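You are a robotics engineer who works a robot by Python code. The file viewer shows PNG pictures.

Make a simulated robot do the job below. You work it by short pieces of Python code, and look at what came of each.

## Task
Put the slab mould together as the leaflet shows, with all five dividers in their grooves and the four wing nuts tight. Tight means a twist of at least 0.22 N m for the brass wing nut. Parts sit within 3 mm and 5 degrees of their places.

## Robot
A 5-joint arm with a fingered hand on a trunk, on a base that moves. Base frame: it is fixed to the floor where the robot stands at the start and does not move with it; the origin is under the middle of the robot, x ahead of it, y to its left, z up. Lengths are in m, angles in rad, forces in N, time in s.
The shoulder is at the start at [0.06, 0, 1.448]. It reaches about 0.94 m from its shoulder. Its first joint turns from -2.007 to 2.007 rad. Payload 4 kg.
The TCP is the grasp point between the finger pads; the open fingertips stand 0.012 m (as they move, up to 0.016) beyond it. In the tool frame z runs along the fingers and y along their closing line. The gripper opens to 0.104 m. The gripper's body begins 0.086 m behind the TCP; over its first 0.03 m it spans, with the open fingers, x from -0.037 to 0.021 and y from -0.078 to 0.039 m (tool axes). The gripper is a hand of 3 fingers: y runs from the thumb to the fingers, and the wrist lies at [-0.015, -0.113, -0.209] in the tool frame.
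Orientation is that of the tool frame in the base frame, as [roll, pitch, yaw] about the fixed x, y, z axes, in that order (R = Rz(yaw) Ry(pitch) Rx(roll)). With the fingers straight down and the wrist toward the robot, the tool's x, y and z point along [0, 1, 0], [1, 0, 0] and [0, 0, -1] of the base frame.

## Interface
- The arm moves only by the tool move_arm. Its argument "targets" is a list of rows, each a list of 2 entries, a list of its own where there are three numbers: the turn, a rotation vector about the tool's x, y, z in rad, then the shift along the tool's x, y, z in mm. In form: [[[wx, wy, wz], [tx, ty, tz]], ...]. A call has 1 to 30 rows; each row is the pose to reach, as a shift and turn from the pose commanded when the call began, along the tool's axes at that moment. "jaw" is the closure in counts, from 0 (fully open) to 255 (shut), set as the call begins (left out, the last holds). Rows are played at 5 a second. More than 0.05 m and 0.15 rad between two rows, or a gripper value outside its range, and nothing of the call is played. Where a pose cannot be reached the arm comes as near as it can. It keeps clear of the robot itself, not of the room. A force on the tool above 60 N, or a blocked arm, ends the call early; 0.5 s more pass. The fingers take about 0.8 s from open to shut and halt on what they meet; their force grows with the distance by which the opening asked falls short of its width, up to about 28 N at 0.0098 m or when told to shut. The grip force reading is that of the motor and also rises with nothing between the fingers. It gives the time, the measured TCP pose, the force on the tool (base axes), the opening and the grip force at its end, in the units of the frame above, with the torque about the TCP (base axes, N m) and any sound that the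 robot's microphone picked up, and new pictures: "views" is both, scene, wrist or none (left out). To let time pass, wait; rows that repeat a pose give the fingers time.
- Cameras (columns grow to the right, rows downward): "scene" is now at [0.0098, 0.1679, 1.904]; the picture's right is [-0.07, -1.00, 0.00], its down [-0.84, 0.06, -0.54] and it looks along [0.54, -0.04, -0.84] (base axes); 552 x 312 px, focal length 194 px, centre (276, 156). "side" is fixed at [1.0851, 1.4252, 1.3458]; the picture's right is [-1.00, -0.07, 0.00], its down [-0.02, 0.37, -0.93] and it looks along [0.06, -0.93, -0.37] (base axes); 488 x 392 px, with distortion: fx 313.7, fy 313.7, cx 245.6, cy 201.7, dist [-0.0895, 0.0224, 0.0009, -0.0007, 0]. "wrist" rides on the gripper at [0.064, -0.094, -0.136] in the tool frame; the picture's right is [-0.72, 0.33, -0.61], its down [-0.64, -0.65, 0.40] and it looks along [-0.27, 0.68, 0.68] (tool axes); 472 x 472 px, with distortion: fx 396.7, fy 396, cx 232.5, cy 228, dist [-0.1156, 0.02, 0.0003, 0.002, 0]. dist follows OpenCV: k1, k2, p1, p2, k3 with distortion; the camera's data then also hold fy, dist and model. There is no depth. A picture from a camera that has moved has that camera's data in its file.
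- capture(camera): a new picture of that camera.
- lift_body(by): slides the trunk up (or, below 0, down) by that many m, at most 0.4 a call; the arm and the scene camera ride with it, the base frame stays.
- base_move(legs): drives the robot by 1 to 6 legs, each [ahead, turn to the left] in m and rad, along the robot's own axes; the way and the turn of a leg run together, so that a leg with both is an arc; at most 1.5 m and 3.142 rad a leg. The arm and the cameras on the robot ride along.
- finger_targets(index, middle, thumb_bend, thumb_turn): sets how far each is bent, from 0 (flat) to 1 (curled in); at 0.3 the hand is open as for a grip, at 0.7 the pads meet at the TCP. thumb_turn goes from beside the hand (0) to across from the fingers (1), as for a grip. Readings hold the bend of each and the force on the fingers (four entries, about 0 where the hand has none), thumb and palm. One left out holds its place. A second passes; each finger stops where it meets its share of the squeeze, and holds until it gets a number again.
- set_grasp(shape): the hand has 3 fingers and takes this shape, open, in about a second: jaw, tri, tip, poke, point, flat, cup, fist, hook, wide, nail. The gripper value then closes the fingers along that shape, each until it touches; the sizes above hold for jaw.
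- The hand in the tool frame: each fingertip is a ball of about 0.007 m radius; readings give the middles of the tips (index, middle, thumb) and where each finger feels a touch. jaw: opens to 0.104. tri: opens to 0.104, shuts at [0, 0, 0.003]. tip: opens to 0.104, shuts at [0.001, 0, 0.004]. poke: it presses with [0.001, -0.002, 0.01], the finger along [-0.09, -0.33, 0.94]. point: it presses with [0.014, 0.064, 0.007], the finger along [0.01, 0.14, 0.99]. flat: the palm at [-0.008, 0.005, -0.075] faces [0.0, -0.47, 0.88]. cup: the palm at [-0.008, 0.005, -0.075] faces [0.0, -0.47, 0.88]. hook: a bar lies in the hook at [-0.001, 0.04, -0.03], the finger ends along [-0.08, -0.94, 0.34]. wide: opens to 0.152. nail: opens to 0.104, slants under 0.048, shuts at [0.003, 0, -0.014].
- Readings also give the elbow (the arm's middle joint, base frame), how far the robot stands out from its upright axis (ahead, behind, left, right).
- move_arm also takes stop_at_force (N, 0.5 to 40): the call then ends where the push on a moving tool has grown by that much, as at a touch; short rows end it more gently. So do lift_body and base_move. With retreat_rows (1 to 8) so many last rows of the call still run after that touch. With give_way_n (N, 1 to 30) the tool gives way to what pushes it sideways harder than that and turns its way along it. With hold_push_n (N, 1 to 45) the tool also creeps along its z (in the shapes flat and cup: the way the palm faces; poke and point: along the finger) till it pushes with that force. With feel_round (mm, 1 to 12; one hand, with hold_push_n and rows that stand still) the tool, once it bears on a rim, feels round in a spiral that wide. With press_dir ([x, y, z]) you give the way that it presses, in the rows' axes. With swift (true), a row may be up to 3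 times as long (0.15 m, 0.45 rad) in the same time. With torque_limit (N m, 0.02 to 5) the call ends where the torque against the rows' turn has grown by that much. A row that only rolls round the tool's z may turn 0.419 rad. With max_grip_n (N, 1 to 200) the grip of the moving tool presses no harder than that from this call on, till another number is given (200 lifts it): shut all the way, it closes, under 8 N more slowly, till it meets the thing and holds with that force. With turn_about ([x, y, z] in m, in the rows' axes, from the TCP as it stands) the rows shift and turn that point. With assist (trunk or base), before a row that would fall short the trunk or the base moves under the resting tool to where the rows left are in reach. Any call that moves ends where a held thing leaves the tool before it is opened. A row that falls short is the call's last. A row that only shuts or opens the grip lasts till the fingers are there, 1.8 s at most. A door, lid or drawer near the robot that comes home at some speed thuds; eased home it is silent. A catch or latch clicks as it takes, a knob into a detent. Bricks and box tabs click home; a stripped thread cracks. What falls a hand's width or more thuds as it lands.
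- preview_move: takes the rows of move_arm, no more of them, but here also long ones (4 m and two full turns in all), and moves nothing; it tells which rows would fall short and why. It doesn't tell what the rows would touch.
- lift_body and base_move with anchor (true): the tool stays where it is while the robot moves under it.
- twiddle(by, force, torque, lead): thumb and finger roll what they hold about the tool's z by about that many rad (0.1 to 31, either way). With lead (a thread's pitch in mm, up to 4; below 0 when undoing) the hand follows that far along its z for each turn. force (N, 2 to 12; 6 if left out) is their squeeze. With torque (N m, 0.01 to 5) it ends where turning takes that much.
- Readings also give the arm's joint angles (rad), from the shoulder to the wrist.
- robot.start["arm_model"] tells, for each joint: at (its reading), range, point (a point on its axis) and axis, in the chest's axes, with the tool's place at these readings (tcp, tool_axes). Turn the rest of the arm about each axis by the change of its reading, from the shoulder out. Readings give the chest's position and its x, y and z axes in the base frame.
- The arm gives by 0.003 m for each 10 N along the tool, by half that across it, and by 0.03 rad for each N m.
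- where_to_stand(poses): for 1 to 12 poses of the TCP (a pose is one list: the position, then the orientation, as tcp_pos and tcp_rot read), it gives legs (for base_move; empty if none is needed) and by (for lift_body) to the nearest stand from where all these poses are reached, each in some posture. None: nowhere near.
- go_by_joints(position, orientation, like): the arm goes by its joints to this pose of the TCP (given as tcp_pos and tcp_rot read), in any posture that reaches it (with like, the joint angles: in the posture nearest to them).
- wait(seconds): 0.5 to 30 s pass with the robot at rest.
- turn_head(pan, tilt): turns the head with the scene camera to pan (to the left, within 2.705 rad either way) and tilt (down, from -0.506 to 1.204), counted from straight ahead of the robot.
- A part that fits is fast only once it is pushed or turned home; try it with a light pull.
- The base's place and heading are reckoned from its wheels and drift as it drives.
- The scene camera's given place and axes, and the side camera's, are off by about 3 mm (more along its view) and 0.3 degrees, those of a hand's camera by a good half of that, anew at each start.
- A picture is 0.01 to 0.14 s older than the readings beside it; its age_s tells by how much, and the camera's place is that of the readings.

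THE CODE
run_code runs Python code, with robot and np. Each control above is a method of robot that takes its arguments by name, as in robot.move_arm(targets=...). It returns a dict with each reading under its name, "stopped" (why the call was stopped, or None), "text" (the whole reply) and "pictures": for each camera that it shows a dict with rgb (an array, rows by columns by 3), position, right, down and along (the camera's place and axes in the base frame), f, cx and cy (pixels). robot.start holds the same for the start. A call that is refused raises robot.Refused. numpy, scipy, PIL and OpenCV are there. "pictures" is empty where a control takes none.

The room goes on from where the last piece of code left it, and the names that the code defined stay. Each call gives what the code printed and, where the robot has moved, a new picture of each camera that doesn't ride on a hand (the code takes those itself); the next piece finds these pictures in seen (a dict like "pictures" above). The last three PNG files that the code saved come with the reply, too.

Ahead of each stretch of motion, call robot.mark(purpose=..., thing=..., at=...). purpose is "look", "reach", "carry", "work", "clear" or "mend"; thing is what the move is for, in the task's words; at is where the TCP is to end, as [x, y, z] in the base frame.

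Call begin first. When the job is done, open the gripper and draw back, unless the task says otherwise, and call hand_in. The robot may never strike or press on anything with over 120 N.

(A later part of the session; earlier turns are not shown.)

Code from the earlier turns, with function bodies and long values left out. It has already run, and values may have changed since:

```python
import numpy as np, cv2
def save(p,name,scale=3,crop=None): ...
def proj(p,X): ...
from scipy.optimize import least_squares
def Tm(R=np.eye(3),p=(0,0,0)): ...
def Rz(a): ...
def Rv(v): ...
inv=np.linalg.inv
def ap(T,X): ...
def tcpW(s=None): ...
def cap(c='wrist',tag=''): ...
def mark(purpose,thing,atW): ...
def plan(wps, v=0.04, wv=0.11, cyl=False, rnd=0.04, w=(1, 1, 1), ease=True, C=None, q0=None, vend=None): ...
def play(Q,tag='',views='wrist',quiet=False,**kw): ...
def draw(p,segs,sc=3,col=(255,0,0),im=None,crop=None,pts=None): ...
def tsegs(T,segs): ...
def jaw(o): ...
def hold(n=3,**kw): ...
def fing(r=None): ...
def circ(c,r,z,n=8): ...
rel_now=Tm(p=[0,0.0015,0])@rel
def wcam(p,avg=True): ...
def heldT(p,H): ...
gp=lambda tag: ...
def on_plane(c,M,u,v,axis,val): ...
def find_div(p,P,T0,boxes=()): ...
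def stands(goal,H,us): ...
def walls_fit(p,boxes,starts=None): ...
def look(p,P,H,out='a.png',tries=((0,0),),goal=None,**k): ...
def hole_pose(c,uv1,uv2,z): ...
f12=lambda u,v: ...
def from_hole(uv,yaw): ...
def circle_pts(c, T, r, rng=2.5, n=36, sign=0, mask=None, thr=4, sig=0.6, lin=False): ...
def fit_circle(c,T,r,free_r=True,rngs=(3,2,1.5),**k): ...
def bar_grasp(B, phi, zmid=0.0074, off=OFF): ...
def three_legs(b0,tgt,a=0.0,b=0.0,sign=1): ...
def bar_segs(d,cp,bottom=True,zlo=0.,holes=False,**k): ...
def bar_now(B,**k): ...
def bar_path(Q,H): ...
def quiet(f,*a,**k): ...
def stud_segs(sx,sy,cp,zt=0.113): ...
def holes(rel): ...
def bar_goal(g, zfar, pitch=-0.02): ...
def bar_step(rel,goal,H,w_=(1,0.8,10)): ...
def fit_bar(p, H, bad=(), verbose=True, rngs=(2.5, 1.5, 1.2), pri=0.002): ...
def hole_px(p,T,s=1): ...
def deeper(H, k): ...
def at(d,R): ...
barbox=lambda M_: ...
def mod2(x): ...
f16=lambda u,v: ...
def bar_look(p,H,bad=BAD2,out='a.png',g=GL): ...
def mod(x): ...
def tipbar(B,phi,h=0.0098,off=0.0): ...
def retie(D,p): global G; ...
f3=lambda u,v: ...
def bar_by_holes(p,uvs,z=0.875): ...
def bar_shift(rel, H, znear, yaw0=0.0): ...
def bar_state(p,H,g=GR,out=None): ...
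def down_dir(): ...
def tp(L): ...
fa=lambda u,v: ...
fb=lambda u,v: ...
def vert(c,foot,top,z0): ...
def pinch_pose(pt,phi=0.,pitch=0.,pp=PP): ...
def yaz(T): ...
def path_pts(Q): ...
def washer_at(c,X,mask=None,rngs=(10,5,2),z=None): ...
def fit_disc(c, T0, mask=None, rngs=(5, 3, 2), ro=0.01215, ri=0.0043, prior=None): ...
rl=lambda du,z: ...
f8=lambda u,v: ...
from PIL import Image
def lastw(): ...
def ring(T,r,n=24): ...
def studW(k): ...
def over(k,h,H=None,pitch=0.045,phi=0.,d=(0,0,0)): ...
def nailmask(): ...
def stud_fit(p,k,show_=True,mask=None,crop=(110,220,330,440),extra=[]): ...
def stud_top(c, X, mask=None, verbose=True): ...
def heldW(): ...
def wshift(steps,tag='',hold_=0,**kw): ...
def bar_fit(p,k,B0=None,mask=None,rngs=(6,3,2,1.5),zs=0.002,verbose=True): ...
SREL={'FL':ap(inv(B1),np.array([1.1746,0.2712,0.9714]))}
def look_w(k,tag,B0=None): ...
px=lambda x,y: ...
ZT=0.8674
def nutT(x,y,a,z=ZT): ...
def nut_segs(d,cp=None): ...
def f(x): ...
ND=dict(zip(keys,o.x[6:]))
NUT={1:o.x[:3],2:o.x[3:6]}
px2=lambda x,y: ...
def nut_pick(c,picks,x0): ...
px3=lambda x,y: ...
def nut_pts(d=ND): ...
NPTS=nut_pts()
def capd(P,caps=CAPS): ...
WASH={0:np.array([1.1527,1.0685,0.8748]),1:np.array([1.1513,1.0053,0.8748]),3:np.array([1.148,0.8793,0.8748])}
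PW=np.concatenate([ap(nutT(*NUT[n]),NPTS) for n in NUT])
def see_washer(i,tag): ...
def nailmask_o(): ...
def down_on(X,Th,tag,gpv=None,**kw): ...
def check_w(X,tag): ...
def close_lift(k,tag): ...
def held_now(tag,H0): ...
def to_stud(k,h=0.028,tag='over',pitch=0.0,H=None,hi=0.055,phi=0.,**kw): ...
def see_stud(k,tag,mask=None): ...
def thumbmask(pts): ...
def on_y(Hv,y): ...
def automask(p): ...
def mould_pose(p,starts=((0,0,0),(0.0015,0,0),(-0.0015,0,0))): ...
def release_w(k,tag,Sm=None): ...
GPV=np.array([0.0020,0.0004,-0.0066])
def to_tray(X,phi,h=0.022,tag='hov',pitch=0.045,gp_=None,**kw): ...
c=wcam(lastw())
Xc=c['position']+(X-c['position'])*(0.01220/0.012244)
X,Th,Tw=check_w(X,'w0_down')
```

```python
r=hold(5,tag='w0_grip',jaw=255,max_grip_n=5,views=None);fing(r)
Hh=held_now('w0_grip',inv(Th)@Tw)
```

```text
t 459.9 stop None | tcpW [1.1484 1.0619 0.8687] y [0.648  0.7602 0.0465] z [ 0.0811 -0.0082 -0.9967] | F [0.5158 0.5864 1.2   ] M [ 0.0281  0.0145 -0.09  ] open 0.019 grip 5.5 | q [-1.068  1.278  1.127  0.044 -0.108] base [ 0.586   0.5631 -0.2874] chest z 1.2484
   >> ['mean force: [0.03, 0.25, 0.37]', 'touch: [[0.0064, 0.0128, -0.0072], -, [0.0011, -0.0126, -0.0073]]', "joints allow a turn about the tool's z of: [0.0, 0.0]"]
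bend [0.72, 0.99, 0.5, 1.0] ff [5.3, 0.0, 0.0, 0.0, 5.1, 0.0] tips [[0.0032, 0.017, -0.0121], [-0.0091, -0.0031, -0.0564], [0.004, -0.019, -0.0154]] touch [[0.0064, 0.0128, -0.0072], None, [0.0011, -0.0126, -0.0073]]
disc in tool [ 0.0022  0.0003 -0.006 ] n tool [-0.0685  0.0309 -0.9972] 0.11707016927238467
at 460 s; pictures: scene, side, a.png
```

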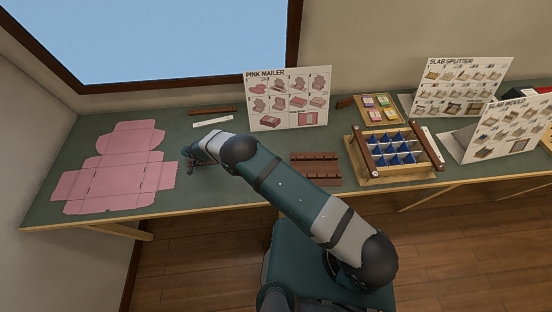

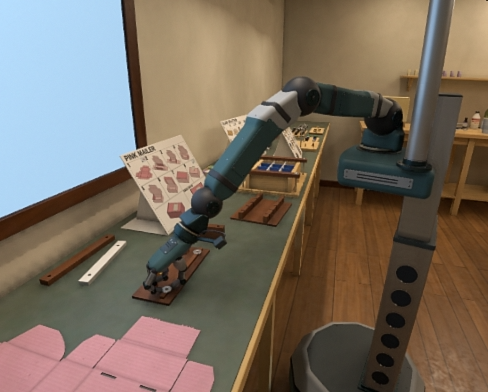

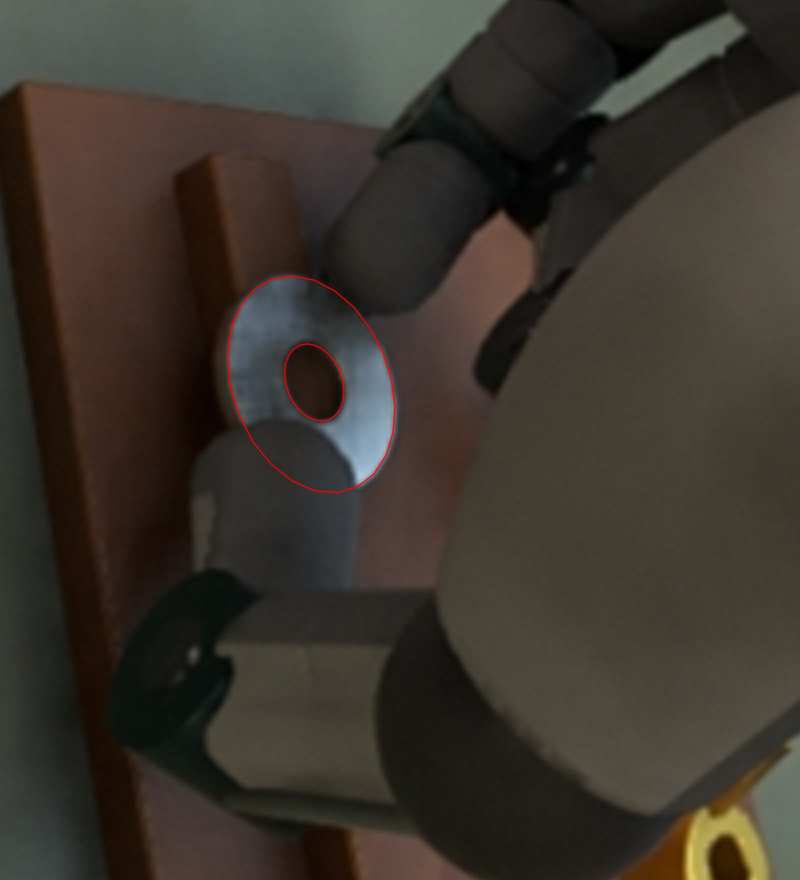

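```python
mark('carry','washer',over('FR',-0.007)[:3,3])
r=wshift([((0,0,0.003),4),((0,0,0.008),1),((0,0,0.016),1)],'w0_lift',views=None);fing(r)
Hh=held_now('w0_lift',Hh)
```

```text
t 461.5 stop None | tcpW [1.1503 1.0629 0.8842] y [0.645  0.7629 0.0435] z [ 0.0822 -0.0127 -0.9965] | F [-0.5492  0.9265 -0.1   ] M [0.0068 0.0213 0.01  ] open 0.0183 grip 4.9 | q [-1.068  1.243  1.15   0.056 -0.11 ] base [ 0.586   0.5631 -0.2874] chest z 1.2484
   >> ['touch: [[0.0015, 0.0118, -0.0074], -, [0.0024, -0.0125, -0.0078]]', "joints allow a turn about the tool's z of: [0.0, 0.0]"]
bend [0.72, 1.0, 0.5, 1.0] ff [5.4, 0.1, 0.1, 0.0, 5.2, 0.1] tips [[0.0033, 0.0161, -0.0127], [-0.0092, -0.0025, -0.0574], [0.0029, -0.0172, -0.0147]] touch [[0.0015, 0.0118, -0.0074], None, [0.0024, -0.0125, -0.0078]]
disc in tool [ 0.0013  0.0006 -0.0056] n tool [-0.0886  0.035  -0.9955] 0.10239264433129468
at 462 s; pictures: scene, side, a.png
```

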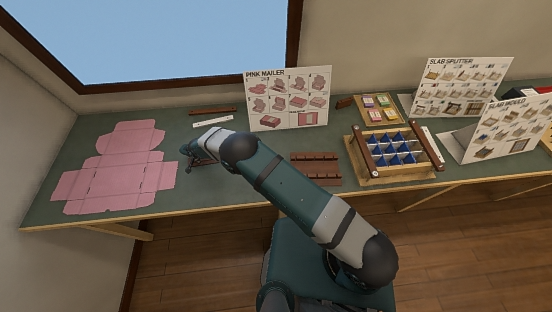

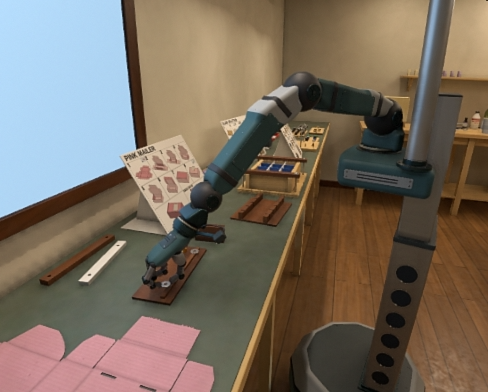

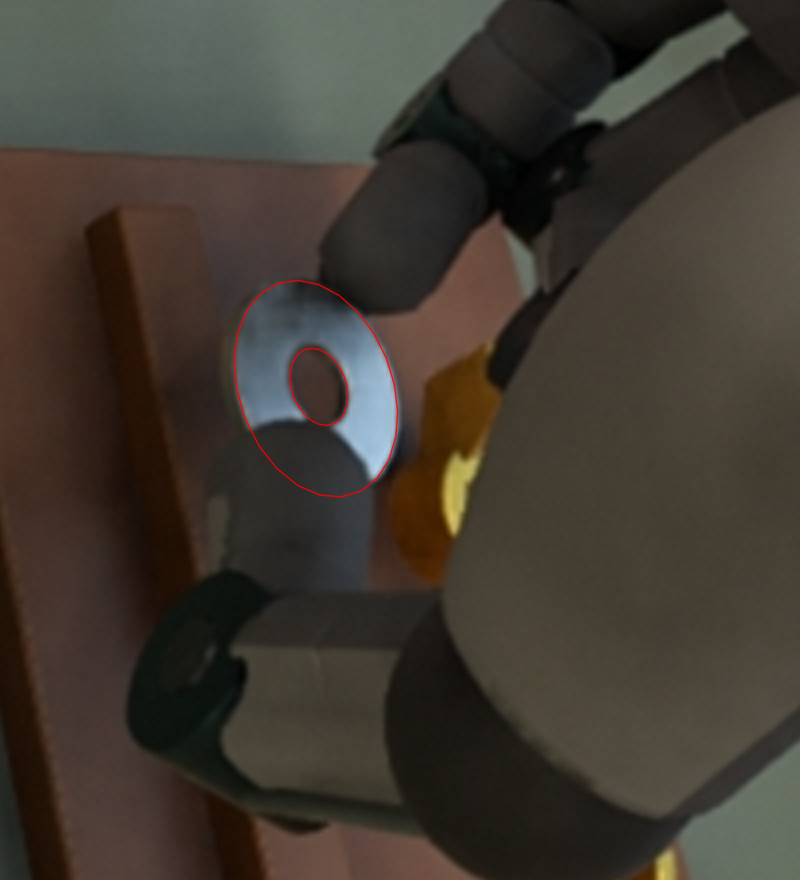

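```python
HW=on_y(Hh[:3,3],-0.001);print(HW)
def to_stud(k,h=0.03,tag='over',pitch=0.0,H=None,hi=0.055,phi=0.,**kw):
    H=HW if H is None else H;P0=ap(tcpW(),H);S=studW(k);uu=1.175 if k[0]=='F' else 0.945
    wps=[pinch_pose((P0[0],P0[1]-0.008,0.965),phi,pitch,H),pinch_pose((1.14 if k[0]=='F' else 1.08,0.70,1.02),phi,pitch,H),pinch_pose((1.16 if k[0]=='F' else 0.99,0.42,1.025),phi,pitch,H)]
    if k[1]=='R': wps+=[pinch_pose((uu,0.25,1.02),phi,pitch,H)]
    wps+=[over(k,hi,H,pitch,phi),over(k,h,H,pitch,phi)]
    Q=plan(wps,v=0.04,rnd=0.06);P=path_pts(Q);print(len(Q),'z over block',P[(P[:,1]>0.68)&(P[:,1]<0.84)][:,2].min(),'J4',min(q[3] for q in Q),max(q[3] for q in Q))
    return play(Q,tag,**kw)
r=to_stud('FR',tag='w0_over',pitch=0.035,phi=-0.06,hi=0.05,views=None);fing(r)
Hh=held_now('w0_over0',Hh)
B,X=see_stud('FR','w0_over')
print('held-stud',heldW()-X)
```

```text
[ 0.0023 -0.001  -0.0077]
33 z over block 0.9961921497497873 J4 0.9400982934998492 2.17819620918654
t 468.8 stop None | tcpW [ 1.1671 -0.0219  0.9921] y [ 0.7236 -0.6893  0.0345] z [-0.0164 -0.0672 -0.9976] | F [ 0.6608  0.3054 -0.1   ] M [0.0364 0.0259 0.03  ] open 0.0183 grip 5.0 | q [ 0.552  1.176  0.925  0.36  -0.093] base [ 0.586   0.5631 -0.2874] chest z 1.2484
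   >> ['touch: [[0.0018, 0.011, -0.0084], -, [0.0017, -0.0123, -0.0082]]', "joints allow a turn about the tool's z of: [0.0, 0.0]"]
bend [0.72, 1.0, 0.5, 1.0] ff [4.7, 0.0, 0.0, 0.0, 4.5, 0.0] tips [[0.003, 0.0161, -0.0142], [-0.0092, -0.0025, -0.0574], [0.0029, -0.0172, -0.0147]] touch [[0.0018, 0.011, -0.0084], None, [0.0017, -0.0123, -0.0082]]
disc in tool [ 0.0012  0.002  -0.0043] n tool [-0.1542  0.035  -0.9875] 0.29230967958816456
n [160] median |res| 0.09 px x=-0.0014(0.0001) y=-0.0002(0.0002) z=0.0008(0.0003) rz=-0.0024(0.0011)
stud [ 1.167  -0.0162  0.9717] n 27 res 0.10 grow -0.04
disc [ 1.1671 -0.0165  0.9717]
rel [-0.0014  0.1225  0.025 ]
held-stud [ 0.0015 -0.0028  0.0281]
at 469 s; pictures: scene, side, a.png, b.png
```

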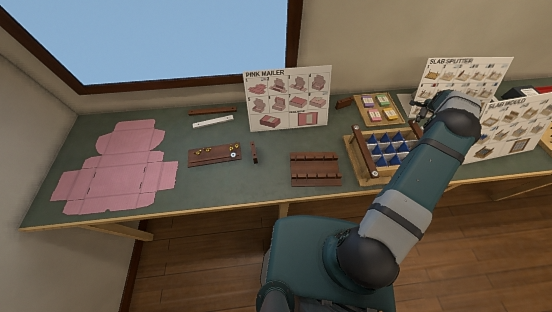

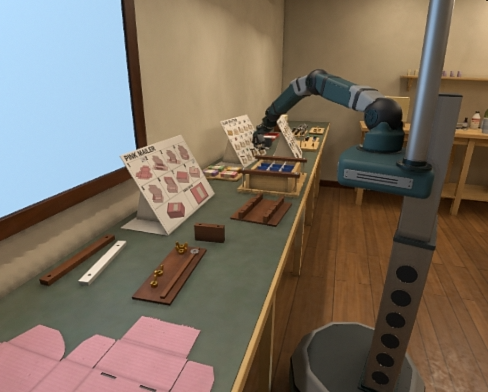

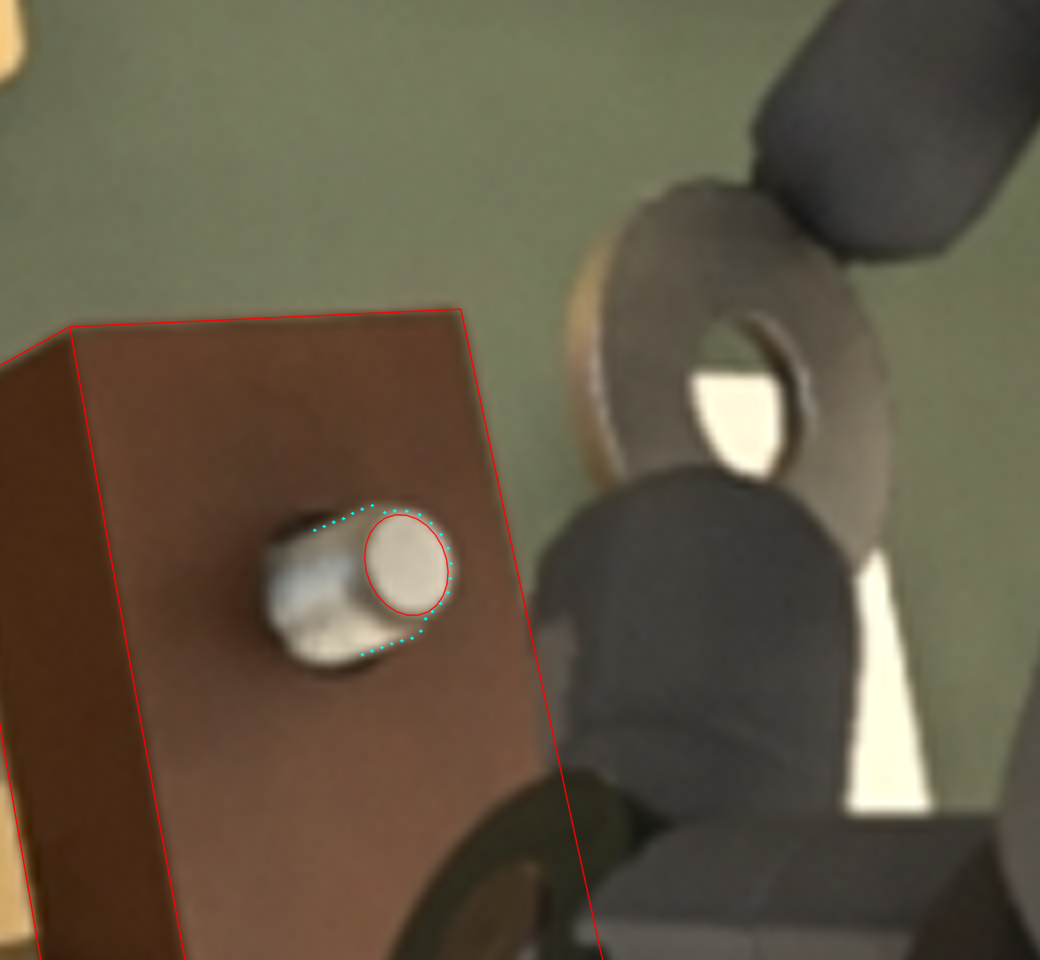

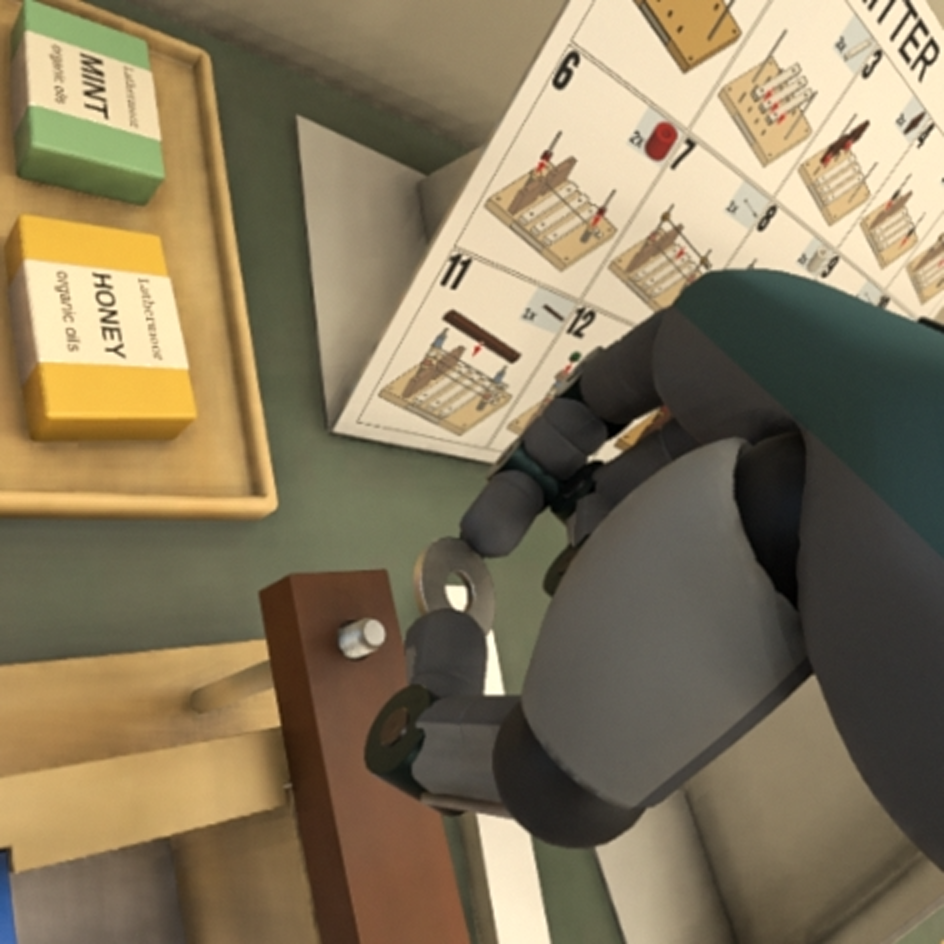

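```python
p=gp('w0_over');c=wcam(p);Th=heldT(p,np.eye(4));u0=proj(c,X)[0].astype(int);org=np.array([u0[0]-50,u0[1]-70])
def disc_picks(c,Th,H0,outer,inner,org,sc,yc=None):
    Es=[(np.array(a,float)+.5)/sc-.5+org for a in(outer,inner)]
    def f(x):
        Tt=Th@H0@Tm(Rv([x[3],x[4],0]),x[:3]);r=[(np.array([np.linalg.norm(on_plane(c,Tt,u,v,2,0)[:2]) for u,v in E])-rad)*2000 for E,rad in zip(Es,(0.012,0.0043))]
        if yc is not None: r.append([((inv(Th)@Tt)[1,3]-yc)*1000])
        return np.concatenate(r)
    o=least_squares(f,np.zeros(5),x_scale=[1e-3]*3+[0.05]*2);H=H0@Tm(Rv([o.x[3],o.x[4],0]),o.x[:3]);print(H[:3,3],H[:3,2],np.abs(o.fun).mean());return H
Hp=disc_picks(c,Th,Hh,[(705,180),(650,203),(612,260),(598,330),(601,400),(622,468),(850,275),(884,380),(888,470),(878,545)],[(812,400),(790,338),(745,312),(692,380),(705,325),(718,450)],org,8,-0.0008)
print('normal W',Th[:3,:3]@Hp[:3,2])
im=draw(c,ring(Th@Hp,0.012)+ring(Th@Hp,0.0043)+ring(Th@Hp@Tm(p=[0,0,-.002]),0.012),sc=10,crop=(195,260,265,330));Image.fromarray(im).save('a.png')
```

```text
[ 0.0028 -0.0007 -0.0083] [-0.205   0.0323 -0.9783] 0.5268053634115786
normal W [-0.1033 -0.1046  0.9892]
at 469 s; pictures: a.png
```

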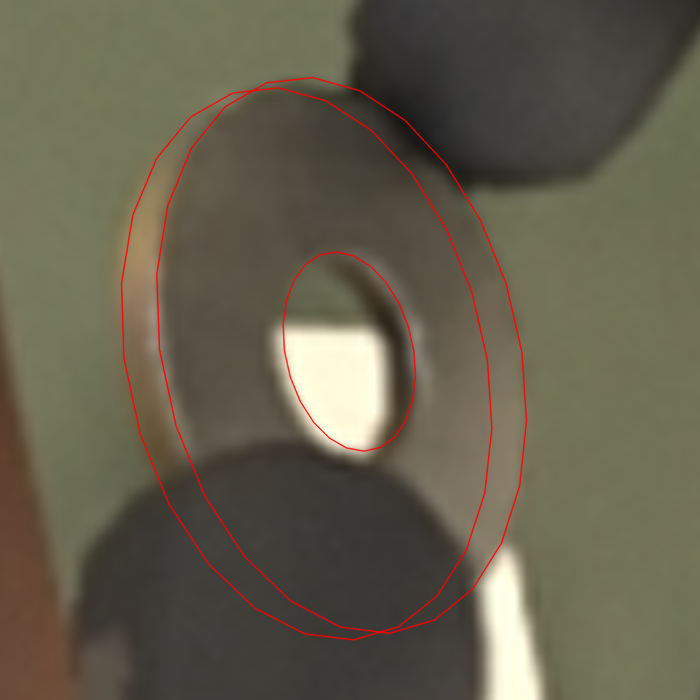

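```python
HW=np.array([0.0025,-0.001,-0.008])
def low_over(k,X,Th,B,tag,h=0.0045,mould=False):
    d=X+[0,0,h]-ap(Th,HW);print('d',d)
    r=wshift([(d*[0.7,0.7,0.4],1),(d*[1,1,0.72],1),(d*[1,1,0.92],1),(d,1)],tag,hold_=1,views=None);fing(r)
    return rel_now(k,B,tag)
def rel_now(k,B,tag):
    p=cap('wrist',tag);c=wcam(p);Th=heldT(p,np.eye(4))
    B2,S2,E2=bar_fit(p,k,B);Sx=ap(B2,SREL[k]);e=ap(Th,HW)-Sx;print('held-stud',e)
    im=draw(c,ring(Tm(p=ap(Th,HW)),0.0043),sc=8,col=(0,255,0));im=draw(c,circ(Sx,0.003,Sx[2],24)+S2,sc=8,im=im,crop=(160,240,290,360));Image.fromarray(im).save('a.png')
    return e
e=low_over('FR',np.array([1.16705,-0.01635,0.9717]),Th,B,'w0_low')
```

```text
d [-0.0016  0.0025 -0.0239]
t 469.8 stop None | tcpW [ 1.1653 -0.0197  0.968 ] y [ 0.7223 -0.6907  0.0355] z [-0.0158 -0.0679 -0.9976] | F [ 0.4042 -0.6454 -0.4   ] M [-0.0182 -0.013   0.01  ] open 0.0183 grip 5.1 | q [ 0.552  1.206  0.937  0.316 -0.093] base [ 0.586   0.5631 -0.2874] chest z 1.2484
   >> ['touch: [[0.0029, 0.0118, -0.008], -, [0.002, -0.0121, -0.0081]]', "joints allow a turn about the tool's z of: [0.0, 0.0]"]
bend [0.72, 1.0, 0.5, 1.0] ff [4.6, 0.0, 0.0, 0.0, 4.4, 0.1] tips [[0.003, 0.0161, -0.0142], [-0.0092, -0.0025, -0.0574], [0.0029, -0.0172, -0.0147]] touch [[0.0029, 0.0118, -0.008], None, [0.002, -0.0121, -0.0081]]
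n [144] median |res| 0.19 px x=0.0001(0.0002) y=0.0005(0.0003) z=-0.0008(0.0004) rz=-0.0005(0.0013)
held-stud [-0.0001 -0.0011  0.0052]
at 470 s; pictures: scene, side, a.png
```

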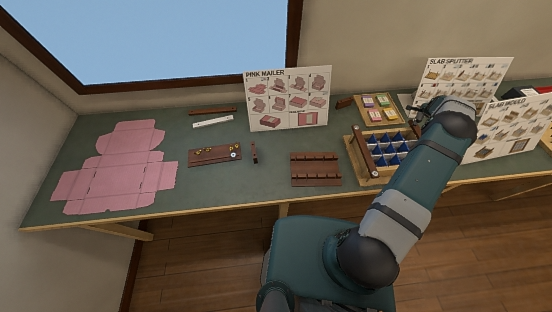

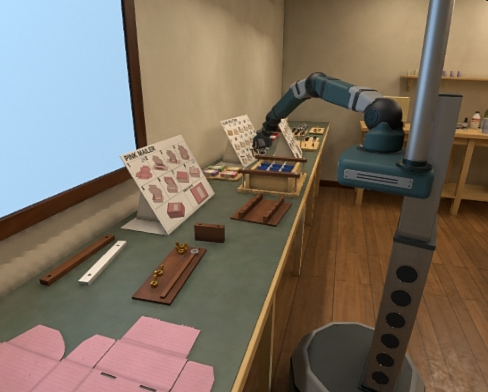

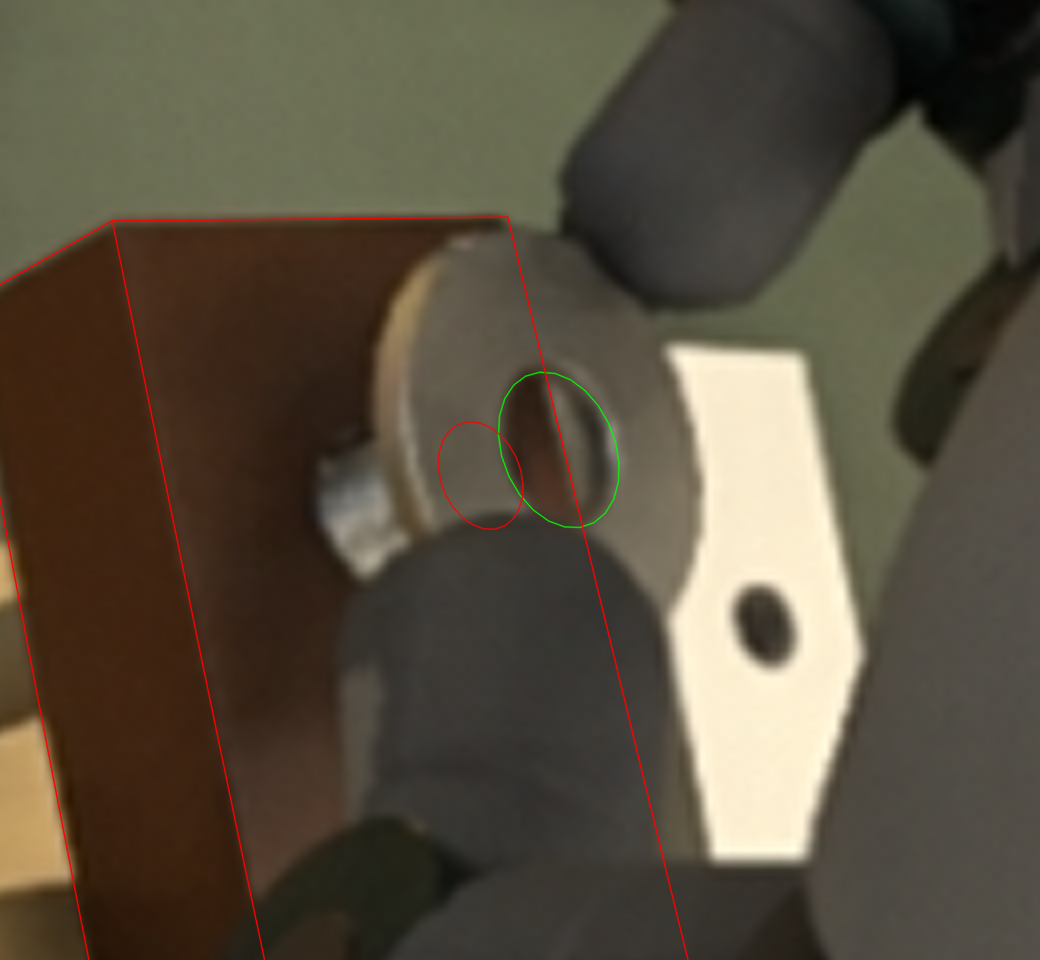

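```python
def insert(k,e,B,tag,zend=-0.006,f=3):
    cxy=-np.array([e[0],e[1],0]);dz=zend-e[2]
    r=wshift([(cxy+[0,0,-0.0015],1),(cxy+[0,0,dz],4)],tag,hold_=1,stop_at_force=f,views=None);fing(r)
    return rel_now(k,B,tag)
e=insert('FR',e*[1,0.85,1],B,'w0_on')
```

```text
t 471.2 stop None | tcpW [ 1.1651 -0.0192  0.9572] y [ 0.7215 -0.6916  0.0325] z [-0.0181 -0.0658 -0.9977] | F [-0.4632 -0.2746  0.1   ] M [-0.0266 -0.0244  0.    ] open 0.0179 grip 5.1 | q [ 0.552  1.227  0.93   0.302 -0.093] base [ 0.586   0.5631 -0.2874] chest z 1.2484
   >> ['touch: [[0.0012, 0.0122, -0.007], -, [0.0023, -0.0123, -0.0085]]', "joints allow a turn about the tool's z of: [0.0, 0.0]"]
bend [0.72, 1.0, 0.5, 1.0] ff [3.7, 0.0, 0.0, 0.1, 3.5, 0.0] tips [[0.0018, 0.0161, -0.0132], [-0.0092, -0.0025, -0.0574], [0.0027, -0.0171, -0.0151]] touch [[0.0012, 0.0122, -0.007], None, [0.0023, -0.0123, -0.0085]]
n [114] median |res| 0.16 px x=-0.0001(0.0001) y=0.0004(0.0003) z=0.0001(0.0003) rz=-0.0041(0.0014)
held-stud [-0.0005 -0.0003 -0.0066]
at 471 s; pictures: scene, side, a.png
```

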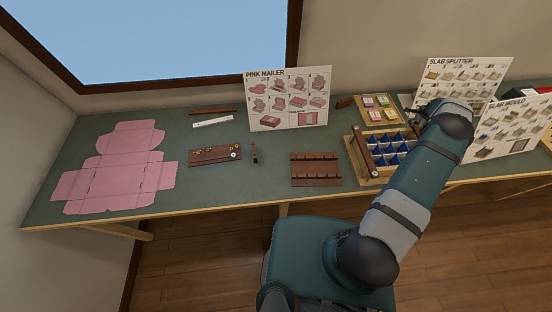

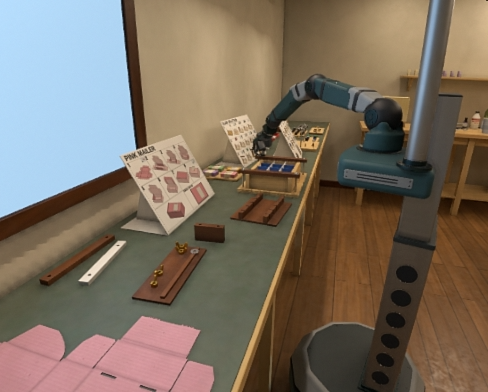

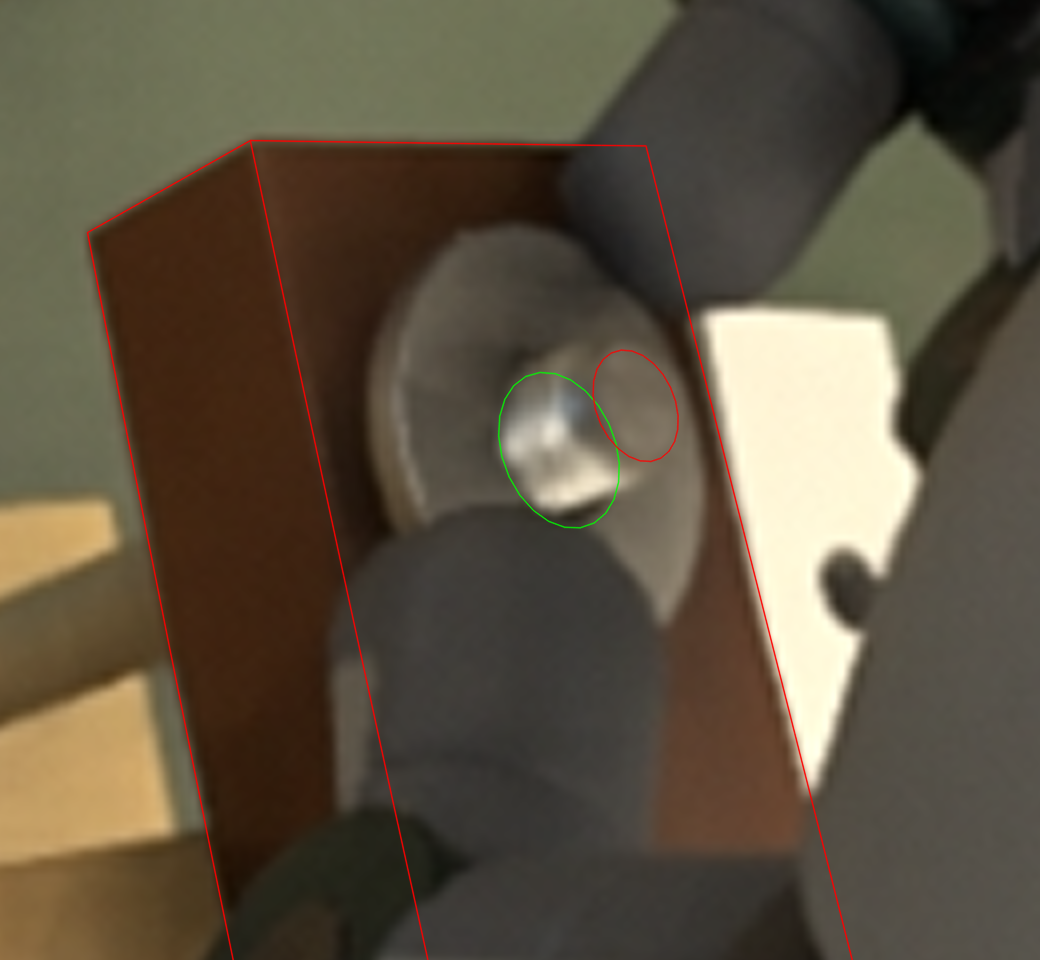

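```python
release_w('FR','w0_off')
for phi in(-0.3,-0.35,-0.4,-0.45,-0.5):
    T=pinch_pose(np.array([1.148,0.8793,0.8748]),phi,0.045,GPV);print(phi,yaz(T),np.round(capd(ap(inv(T),PW))*1000,1))
```

```text
t 473.7 stop None | tcpW [ 1.1658 -0.0181  0.9925] y [ 0.7222 -0.6909  0.0335] z [-0.0159 -0.0651 -0.9978] | F [-0.3182 -0.5556  0.3   ] M [-0.013   0.0182  0.01  ] open 0.0279 grip 0.1 | q [ 0.548  1.155  0.963  0.339 -0.091] base [ 0.586   0.5631 -0.2874] chest z 1.2484
   >> ["joints allow a turn about the tool's z of: [0.0, 0.0]"]
bend [0.71, 0.93, 0.5, 1.0] ff [0.0, 0.0, 0.1, 0.0, 0.0, 0.0] tips [[0.0016, 0.021, -0.0132], [-0.0084, -0.0027, -0.0468], [0.0021, -0.0208, -0.0152]] touch None
n [152] median |res| 0.17 px x=-0.0016(0.0001) y=-0.0006(0.0003) z=0.0008(0.0004) rz=-0.0021(0.0012)
washer-stud [-0.     -0.0005 -0.0082] normal [-0.0059  0.018   0.9998] 0.11621088633216418
-0.3 0.9373623127953036 [ 3.1  9.9 26.1  3.1 33.5 47. ]
-0.35 0.9929234224450392 [ 4.6 11.4 27.6  3.9 33.4 46.1]
-0.4 1.0453910737945482 [ 6.  13.  29.2  5.  33.2 45.4]
-0.45 1.0946644251723052 [ 7.3 14.5 30.7  6.3 33.1 44.6]
-0.5 1.1407185496966346 [ 8.5 15.9 32.2  7.7 32.8 44. ]
at 474 s; pictures: scene, side, a.png, b.png
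```

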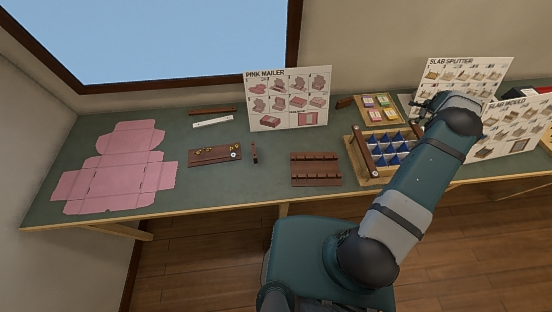

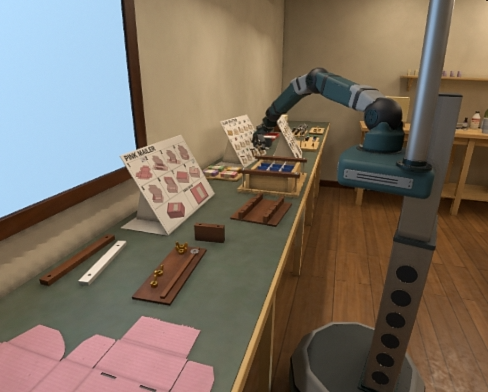

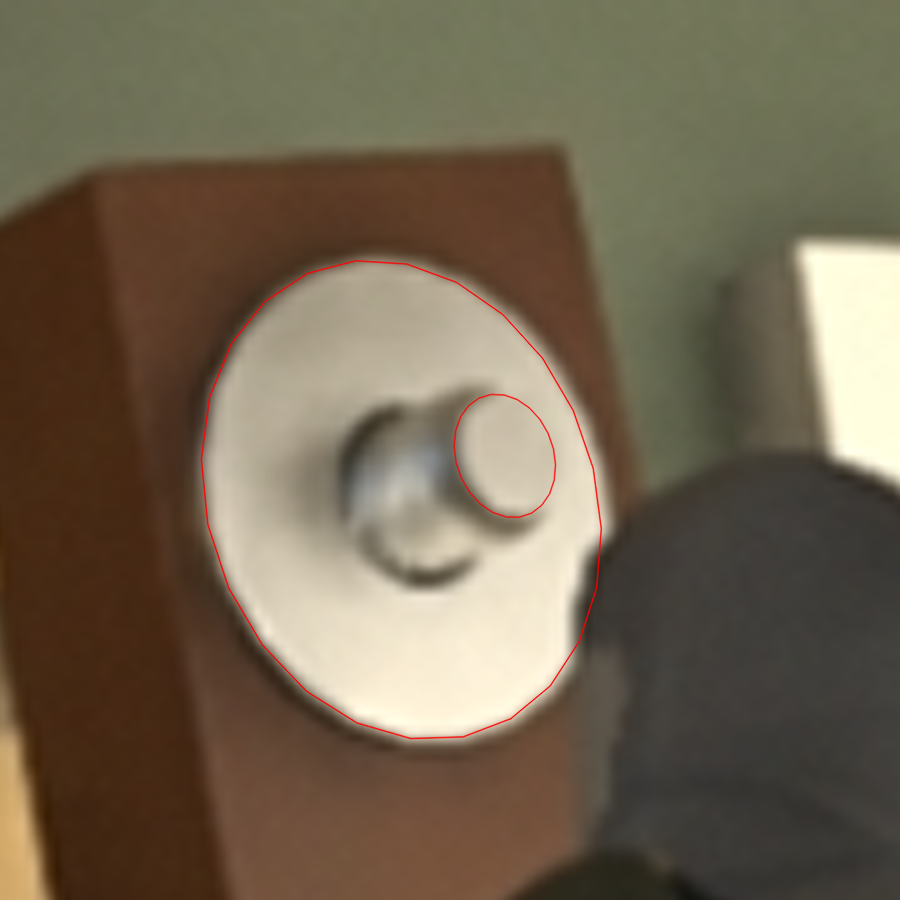

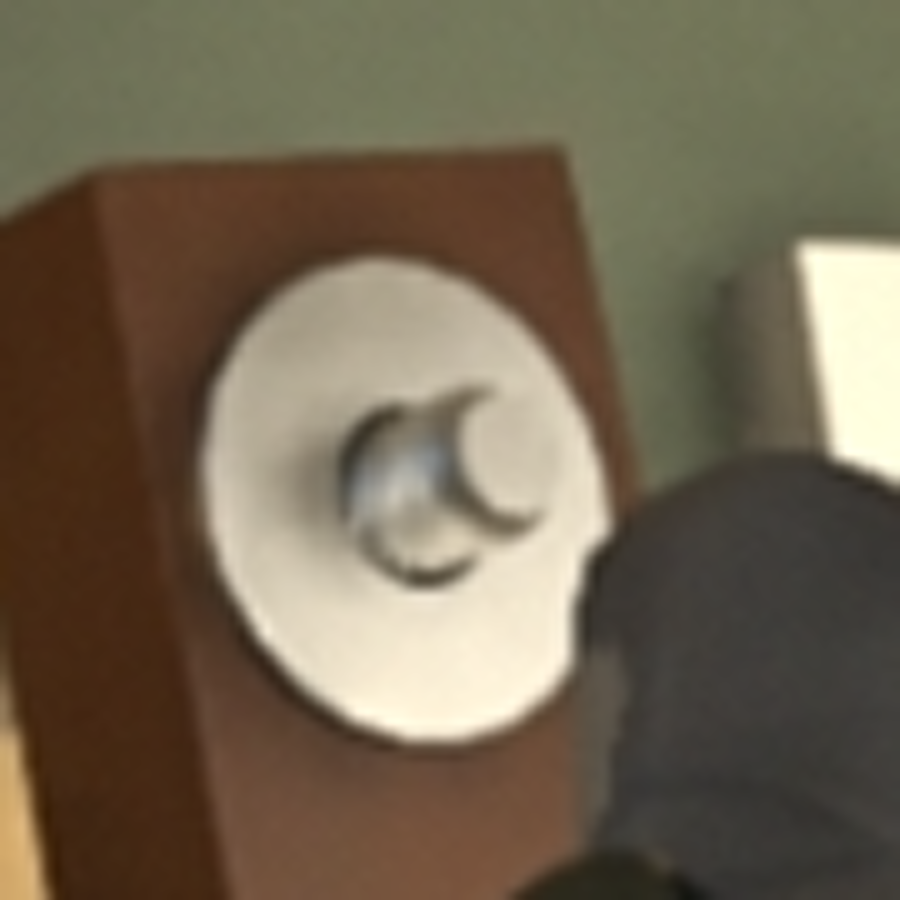

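```python
GPV=np.array([0.0012,0.0005,-0.0050]);WASH[3]=np.array([1.1455,0.8785,0.8748])
def to_tray(X,phi,h=0.022,tag='hov',pitch=0.045,gp_=None,**kw):
    gp_=GPV if gp_ is None else gp_
    T0=tcpW();P0=ap(T0,gp_);near=P0[0]<1.0;right=P0[1]<0.1
    wps=[pinch_pose((P0[0]+(0.02 if near else -0.01),P0[1]+0.03,1.025),0,pitch*.5,gp_)]
    if right and near: wps+=[pinch_pose((0.99,0.25,1.03),0,pitch*.5,gp_)]
    wps+=[pinch_pose((1.03 if near else 1.13,0.45,1.03),phi*.2,pitch,gp_),pinch_pose((X[0]-0.02,0.76,1.0),phi*0.8,pitch,gp_),pinch_pose(X+[0,0,h+0.06],phi,pitch,gp_),pinch_pose(X+[0,0,h],phi,pitch,gp_)]
    Q=plan(wps,v=0.042,rnd=0.06);P=path_pts(Q);print(len(Q),'z over block',P[(P[:,1]>0.68)&(P[:,1]<0.84)][:,2].min())
    return play(Q,tag,**kw)
mark('reach','washer',pinch_pose(WASH[3],-0.3,0.06,GPV)[:3,3])
r=to_tray(WASH[3],-0.3,h=0.028,tag='w3_hov',pitch=0.06,views=None)
X,Th=see_washer(3,'w3_hov')
```

```text
27 z over block 0.9757135716755609
t 479.2 stop None | tcpW [1.1448 0.8756 0.9015] y [0.592 0.804 0.056] z [ 0.2685 -0.1313 -0.9543] | F [-0.0462  0.2964  0.    ] M [ 0.0167  0.0228 -0.02  ] open 0.0279 grip 0.0 | q [-0.873  0.963  1.791 -0.368 -0.442] base [ 0.586   0.5631 -0.2874] chest z 1.2484
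   >> ["joints allow a turn about the tool's z of: [0.0, 0.0]"]
Traceback (most recent call last):
  File "code292", line 12, in <module>
    X,Th=see_washer(3,'w3_hov')
         ~~~~~~~~~~^^^^^^^^^^^^
  File "code272", line 11, in see_washer
    print('washer',o[0],'r',o[1],'res',o[2],'in tool',ap(inv(Th),o[0]))
                   ~^^^
TypeError: 'NoneType' object is not subscriptable
at 479 s; pictures: scene, side
```

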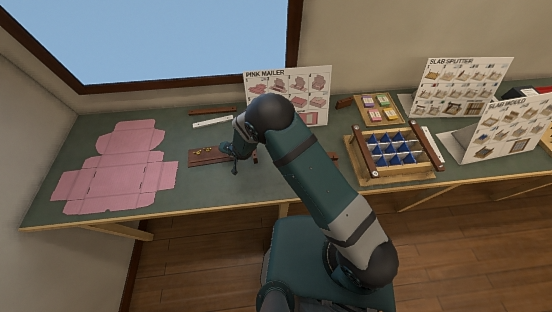

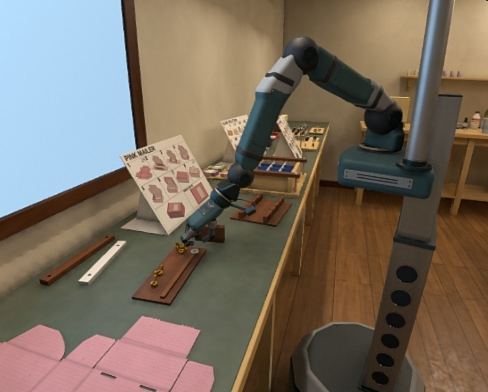

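```python
p=gp('w3_hov');c=wcam(p);Th=heldT(p,np.eye(4))
im=draw(c,circ(WASH[3],0.012,WASH[3][2],24)+[s for n in NUT for s in tsegs(nutT(*NUT[n]),nut_segs(ND))],sc=3);Image.fromarray(im).save('a.png')
```

```text
at 479 s; pictures: a.png
```

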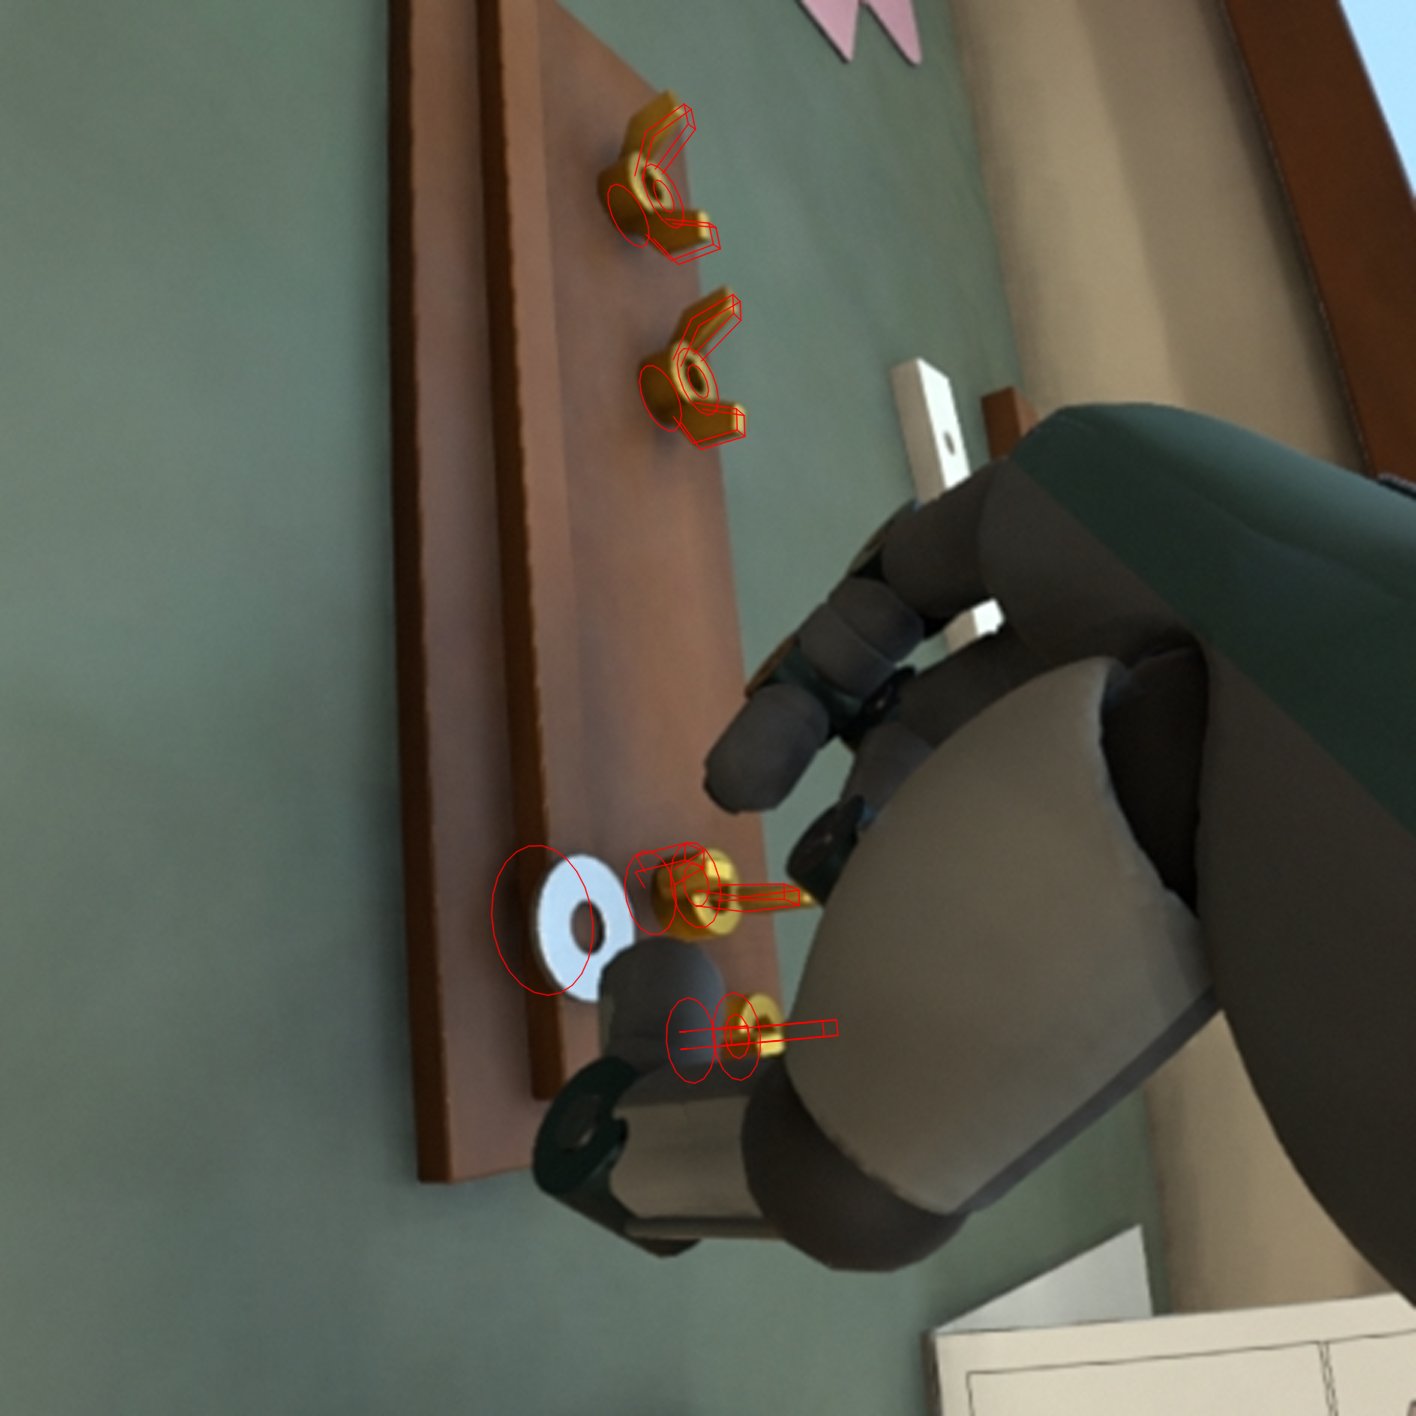

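```python
X0=on_plane(c,Tm(p=[0,0,0.8748]),588/3,927/3,2,0)+[0,0,0.8748]
o=washer_at(c,X0,mask=nailmask_o(),rngs=(4,2));print(o[:3]);X=o[0]
def hub_at(c,uv,z=ZT+0.0106): return on_plane(c,Tm(p=[0,0,z]),uv[0],uv[1],2,0)[:2]
NEW={1:hub_at(c,(651/3,182/3)),2:hub_at(c,(692/3,372/3)),3:hub_at(c,(716/3,892/3)),4:hub_at(c,(763/3,1030/3))}
A=np.array([NUT[n][:2] for n in NEW]+[[1.148,0.8793]]);Bn=np.array(list(NEW.values())+[X[:2]])
def rigid(A,Bn):
    a,b=A-A.mean(0),Bn-Bn.mean(0);th=np.arctan2((a[:,0]*b[:,1]-a[:,1]*b[:,0]).sum(),(a*b).sum());R=Rz(th)[:2,:2];return th,R,Bn.mean(0)-R@A.mean(0)
th,R,t=rigid(A,Bn);print(th,Bn-A,Bn-(A@R.T+t))
NUT={n:np.r_[R@NUT[n][:2]+t,NUT[n][2]+th] for n in NUT};print(NUT)
PW=np.concatenate([ap(nutT(*NUT[n]),NPTS) for n in NUT])
for phi in(-0.3,-0.33,-0.36,-0.4):
    T=pinch_pose(X,phi,0.06,GPV);print(phi,yaz(T),np.round(capd(ap(inv(T),PW))*1000,1))
im=draw(c,circ(X,0.012,X[2],24)+[s for n in NUT for s in tsegs(nutT(*NUT[n]),nut_segs(ND))],sc=6,crop=(150,230,310,400));Image.fromarray(im).save('a.png')
```

```text
(array([1.1564, 0.8776, 0.8748]), np.float64(0.012326062698720231), np.float64(6.872031221425573e-05))
0.07332499388828545 [[-0.0044  0.001 ]
 [-0.0017  0.0014]
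 [ 0.007  -0.0011]
 [ 0.0098  0.0007]
 [ 0.0084 -0.0017]] [[ 0.0003  0.0007]
 [-0.0005  0.0003]
 [-0.0004 -0.0013]
 [ 0.0004 -0.0004]
 [ 0.0004  0.0007]]
{1: array([1.1869, 1.0506, 1.8367]), 2: array([1.1986, 1.0035, 1.5385]), 3: array([ 1.1918,  0.8869, -0.0707]), 4: array([1.2036, 0.8597, 0.0888])}
-0.3 0.9248119349728984 [ 2.6  9.5 26.5  4.6 33.6 49.9]
-0.33 0.958147983024545 [ 3.5 10.4 27.3  5.  33.6 49.4]
-0.36 0.9904394324437551 [ 4.4 11.4 28.2  5.4 33.5 49. ]
-0.4 1.0318135525924461 [ 5.5 12.6 29.3  6.2 33.5 48.4]
at 479 s; pictures: a.png
```

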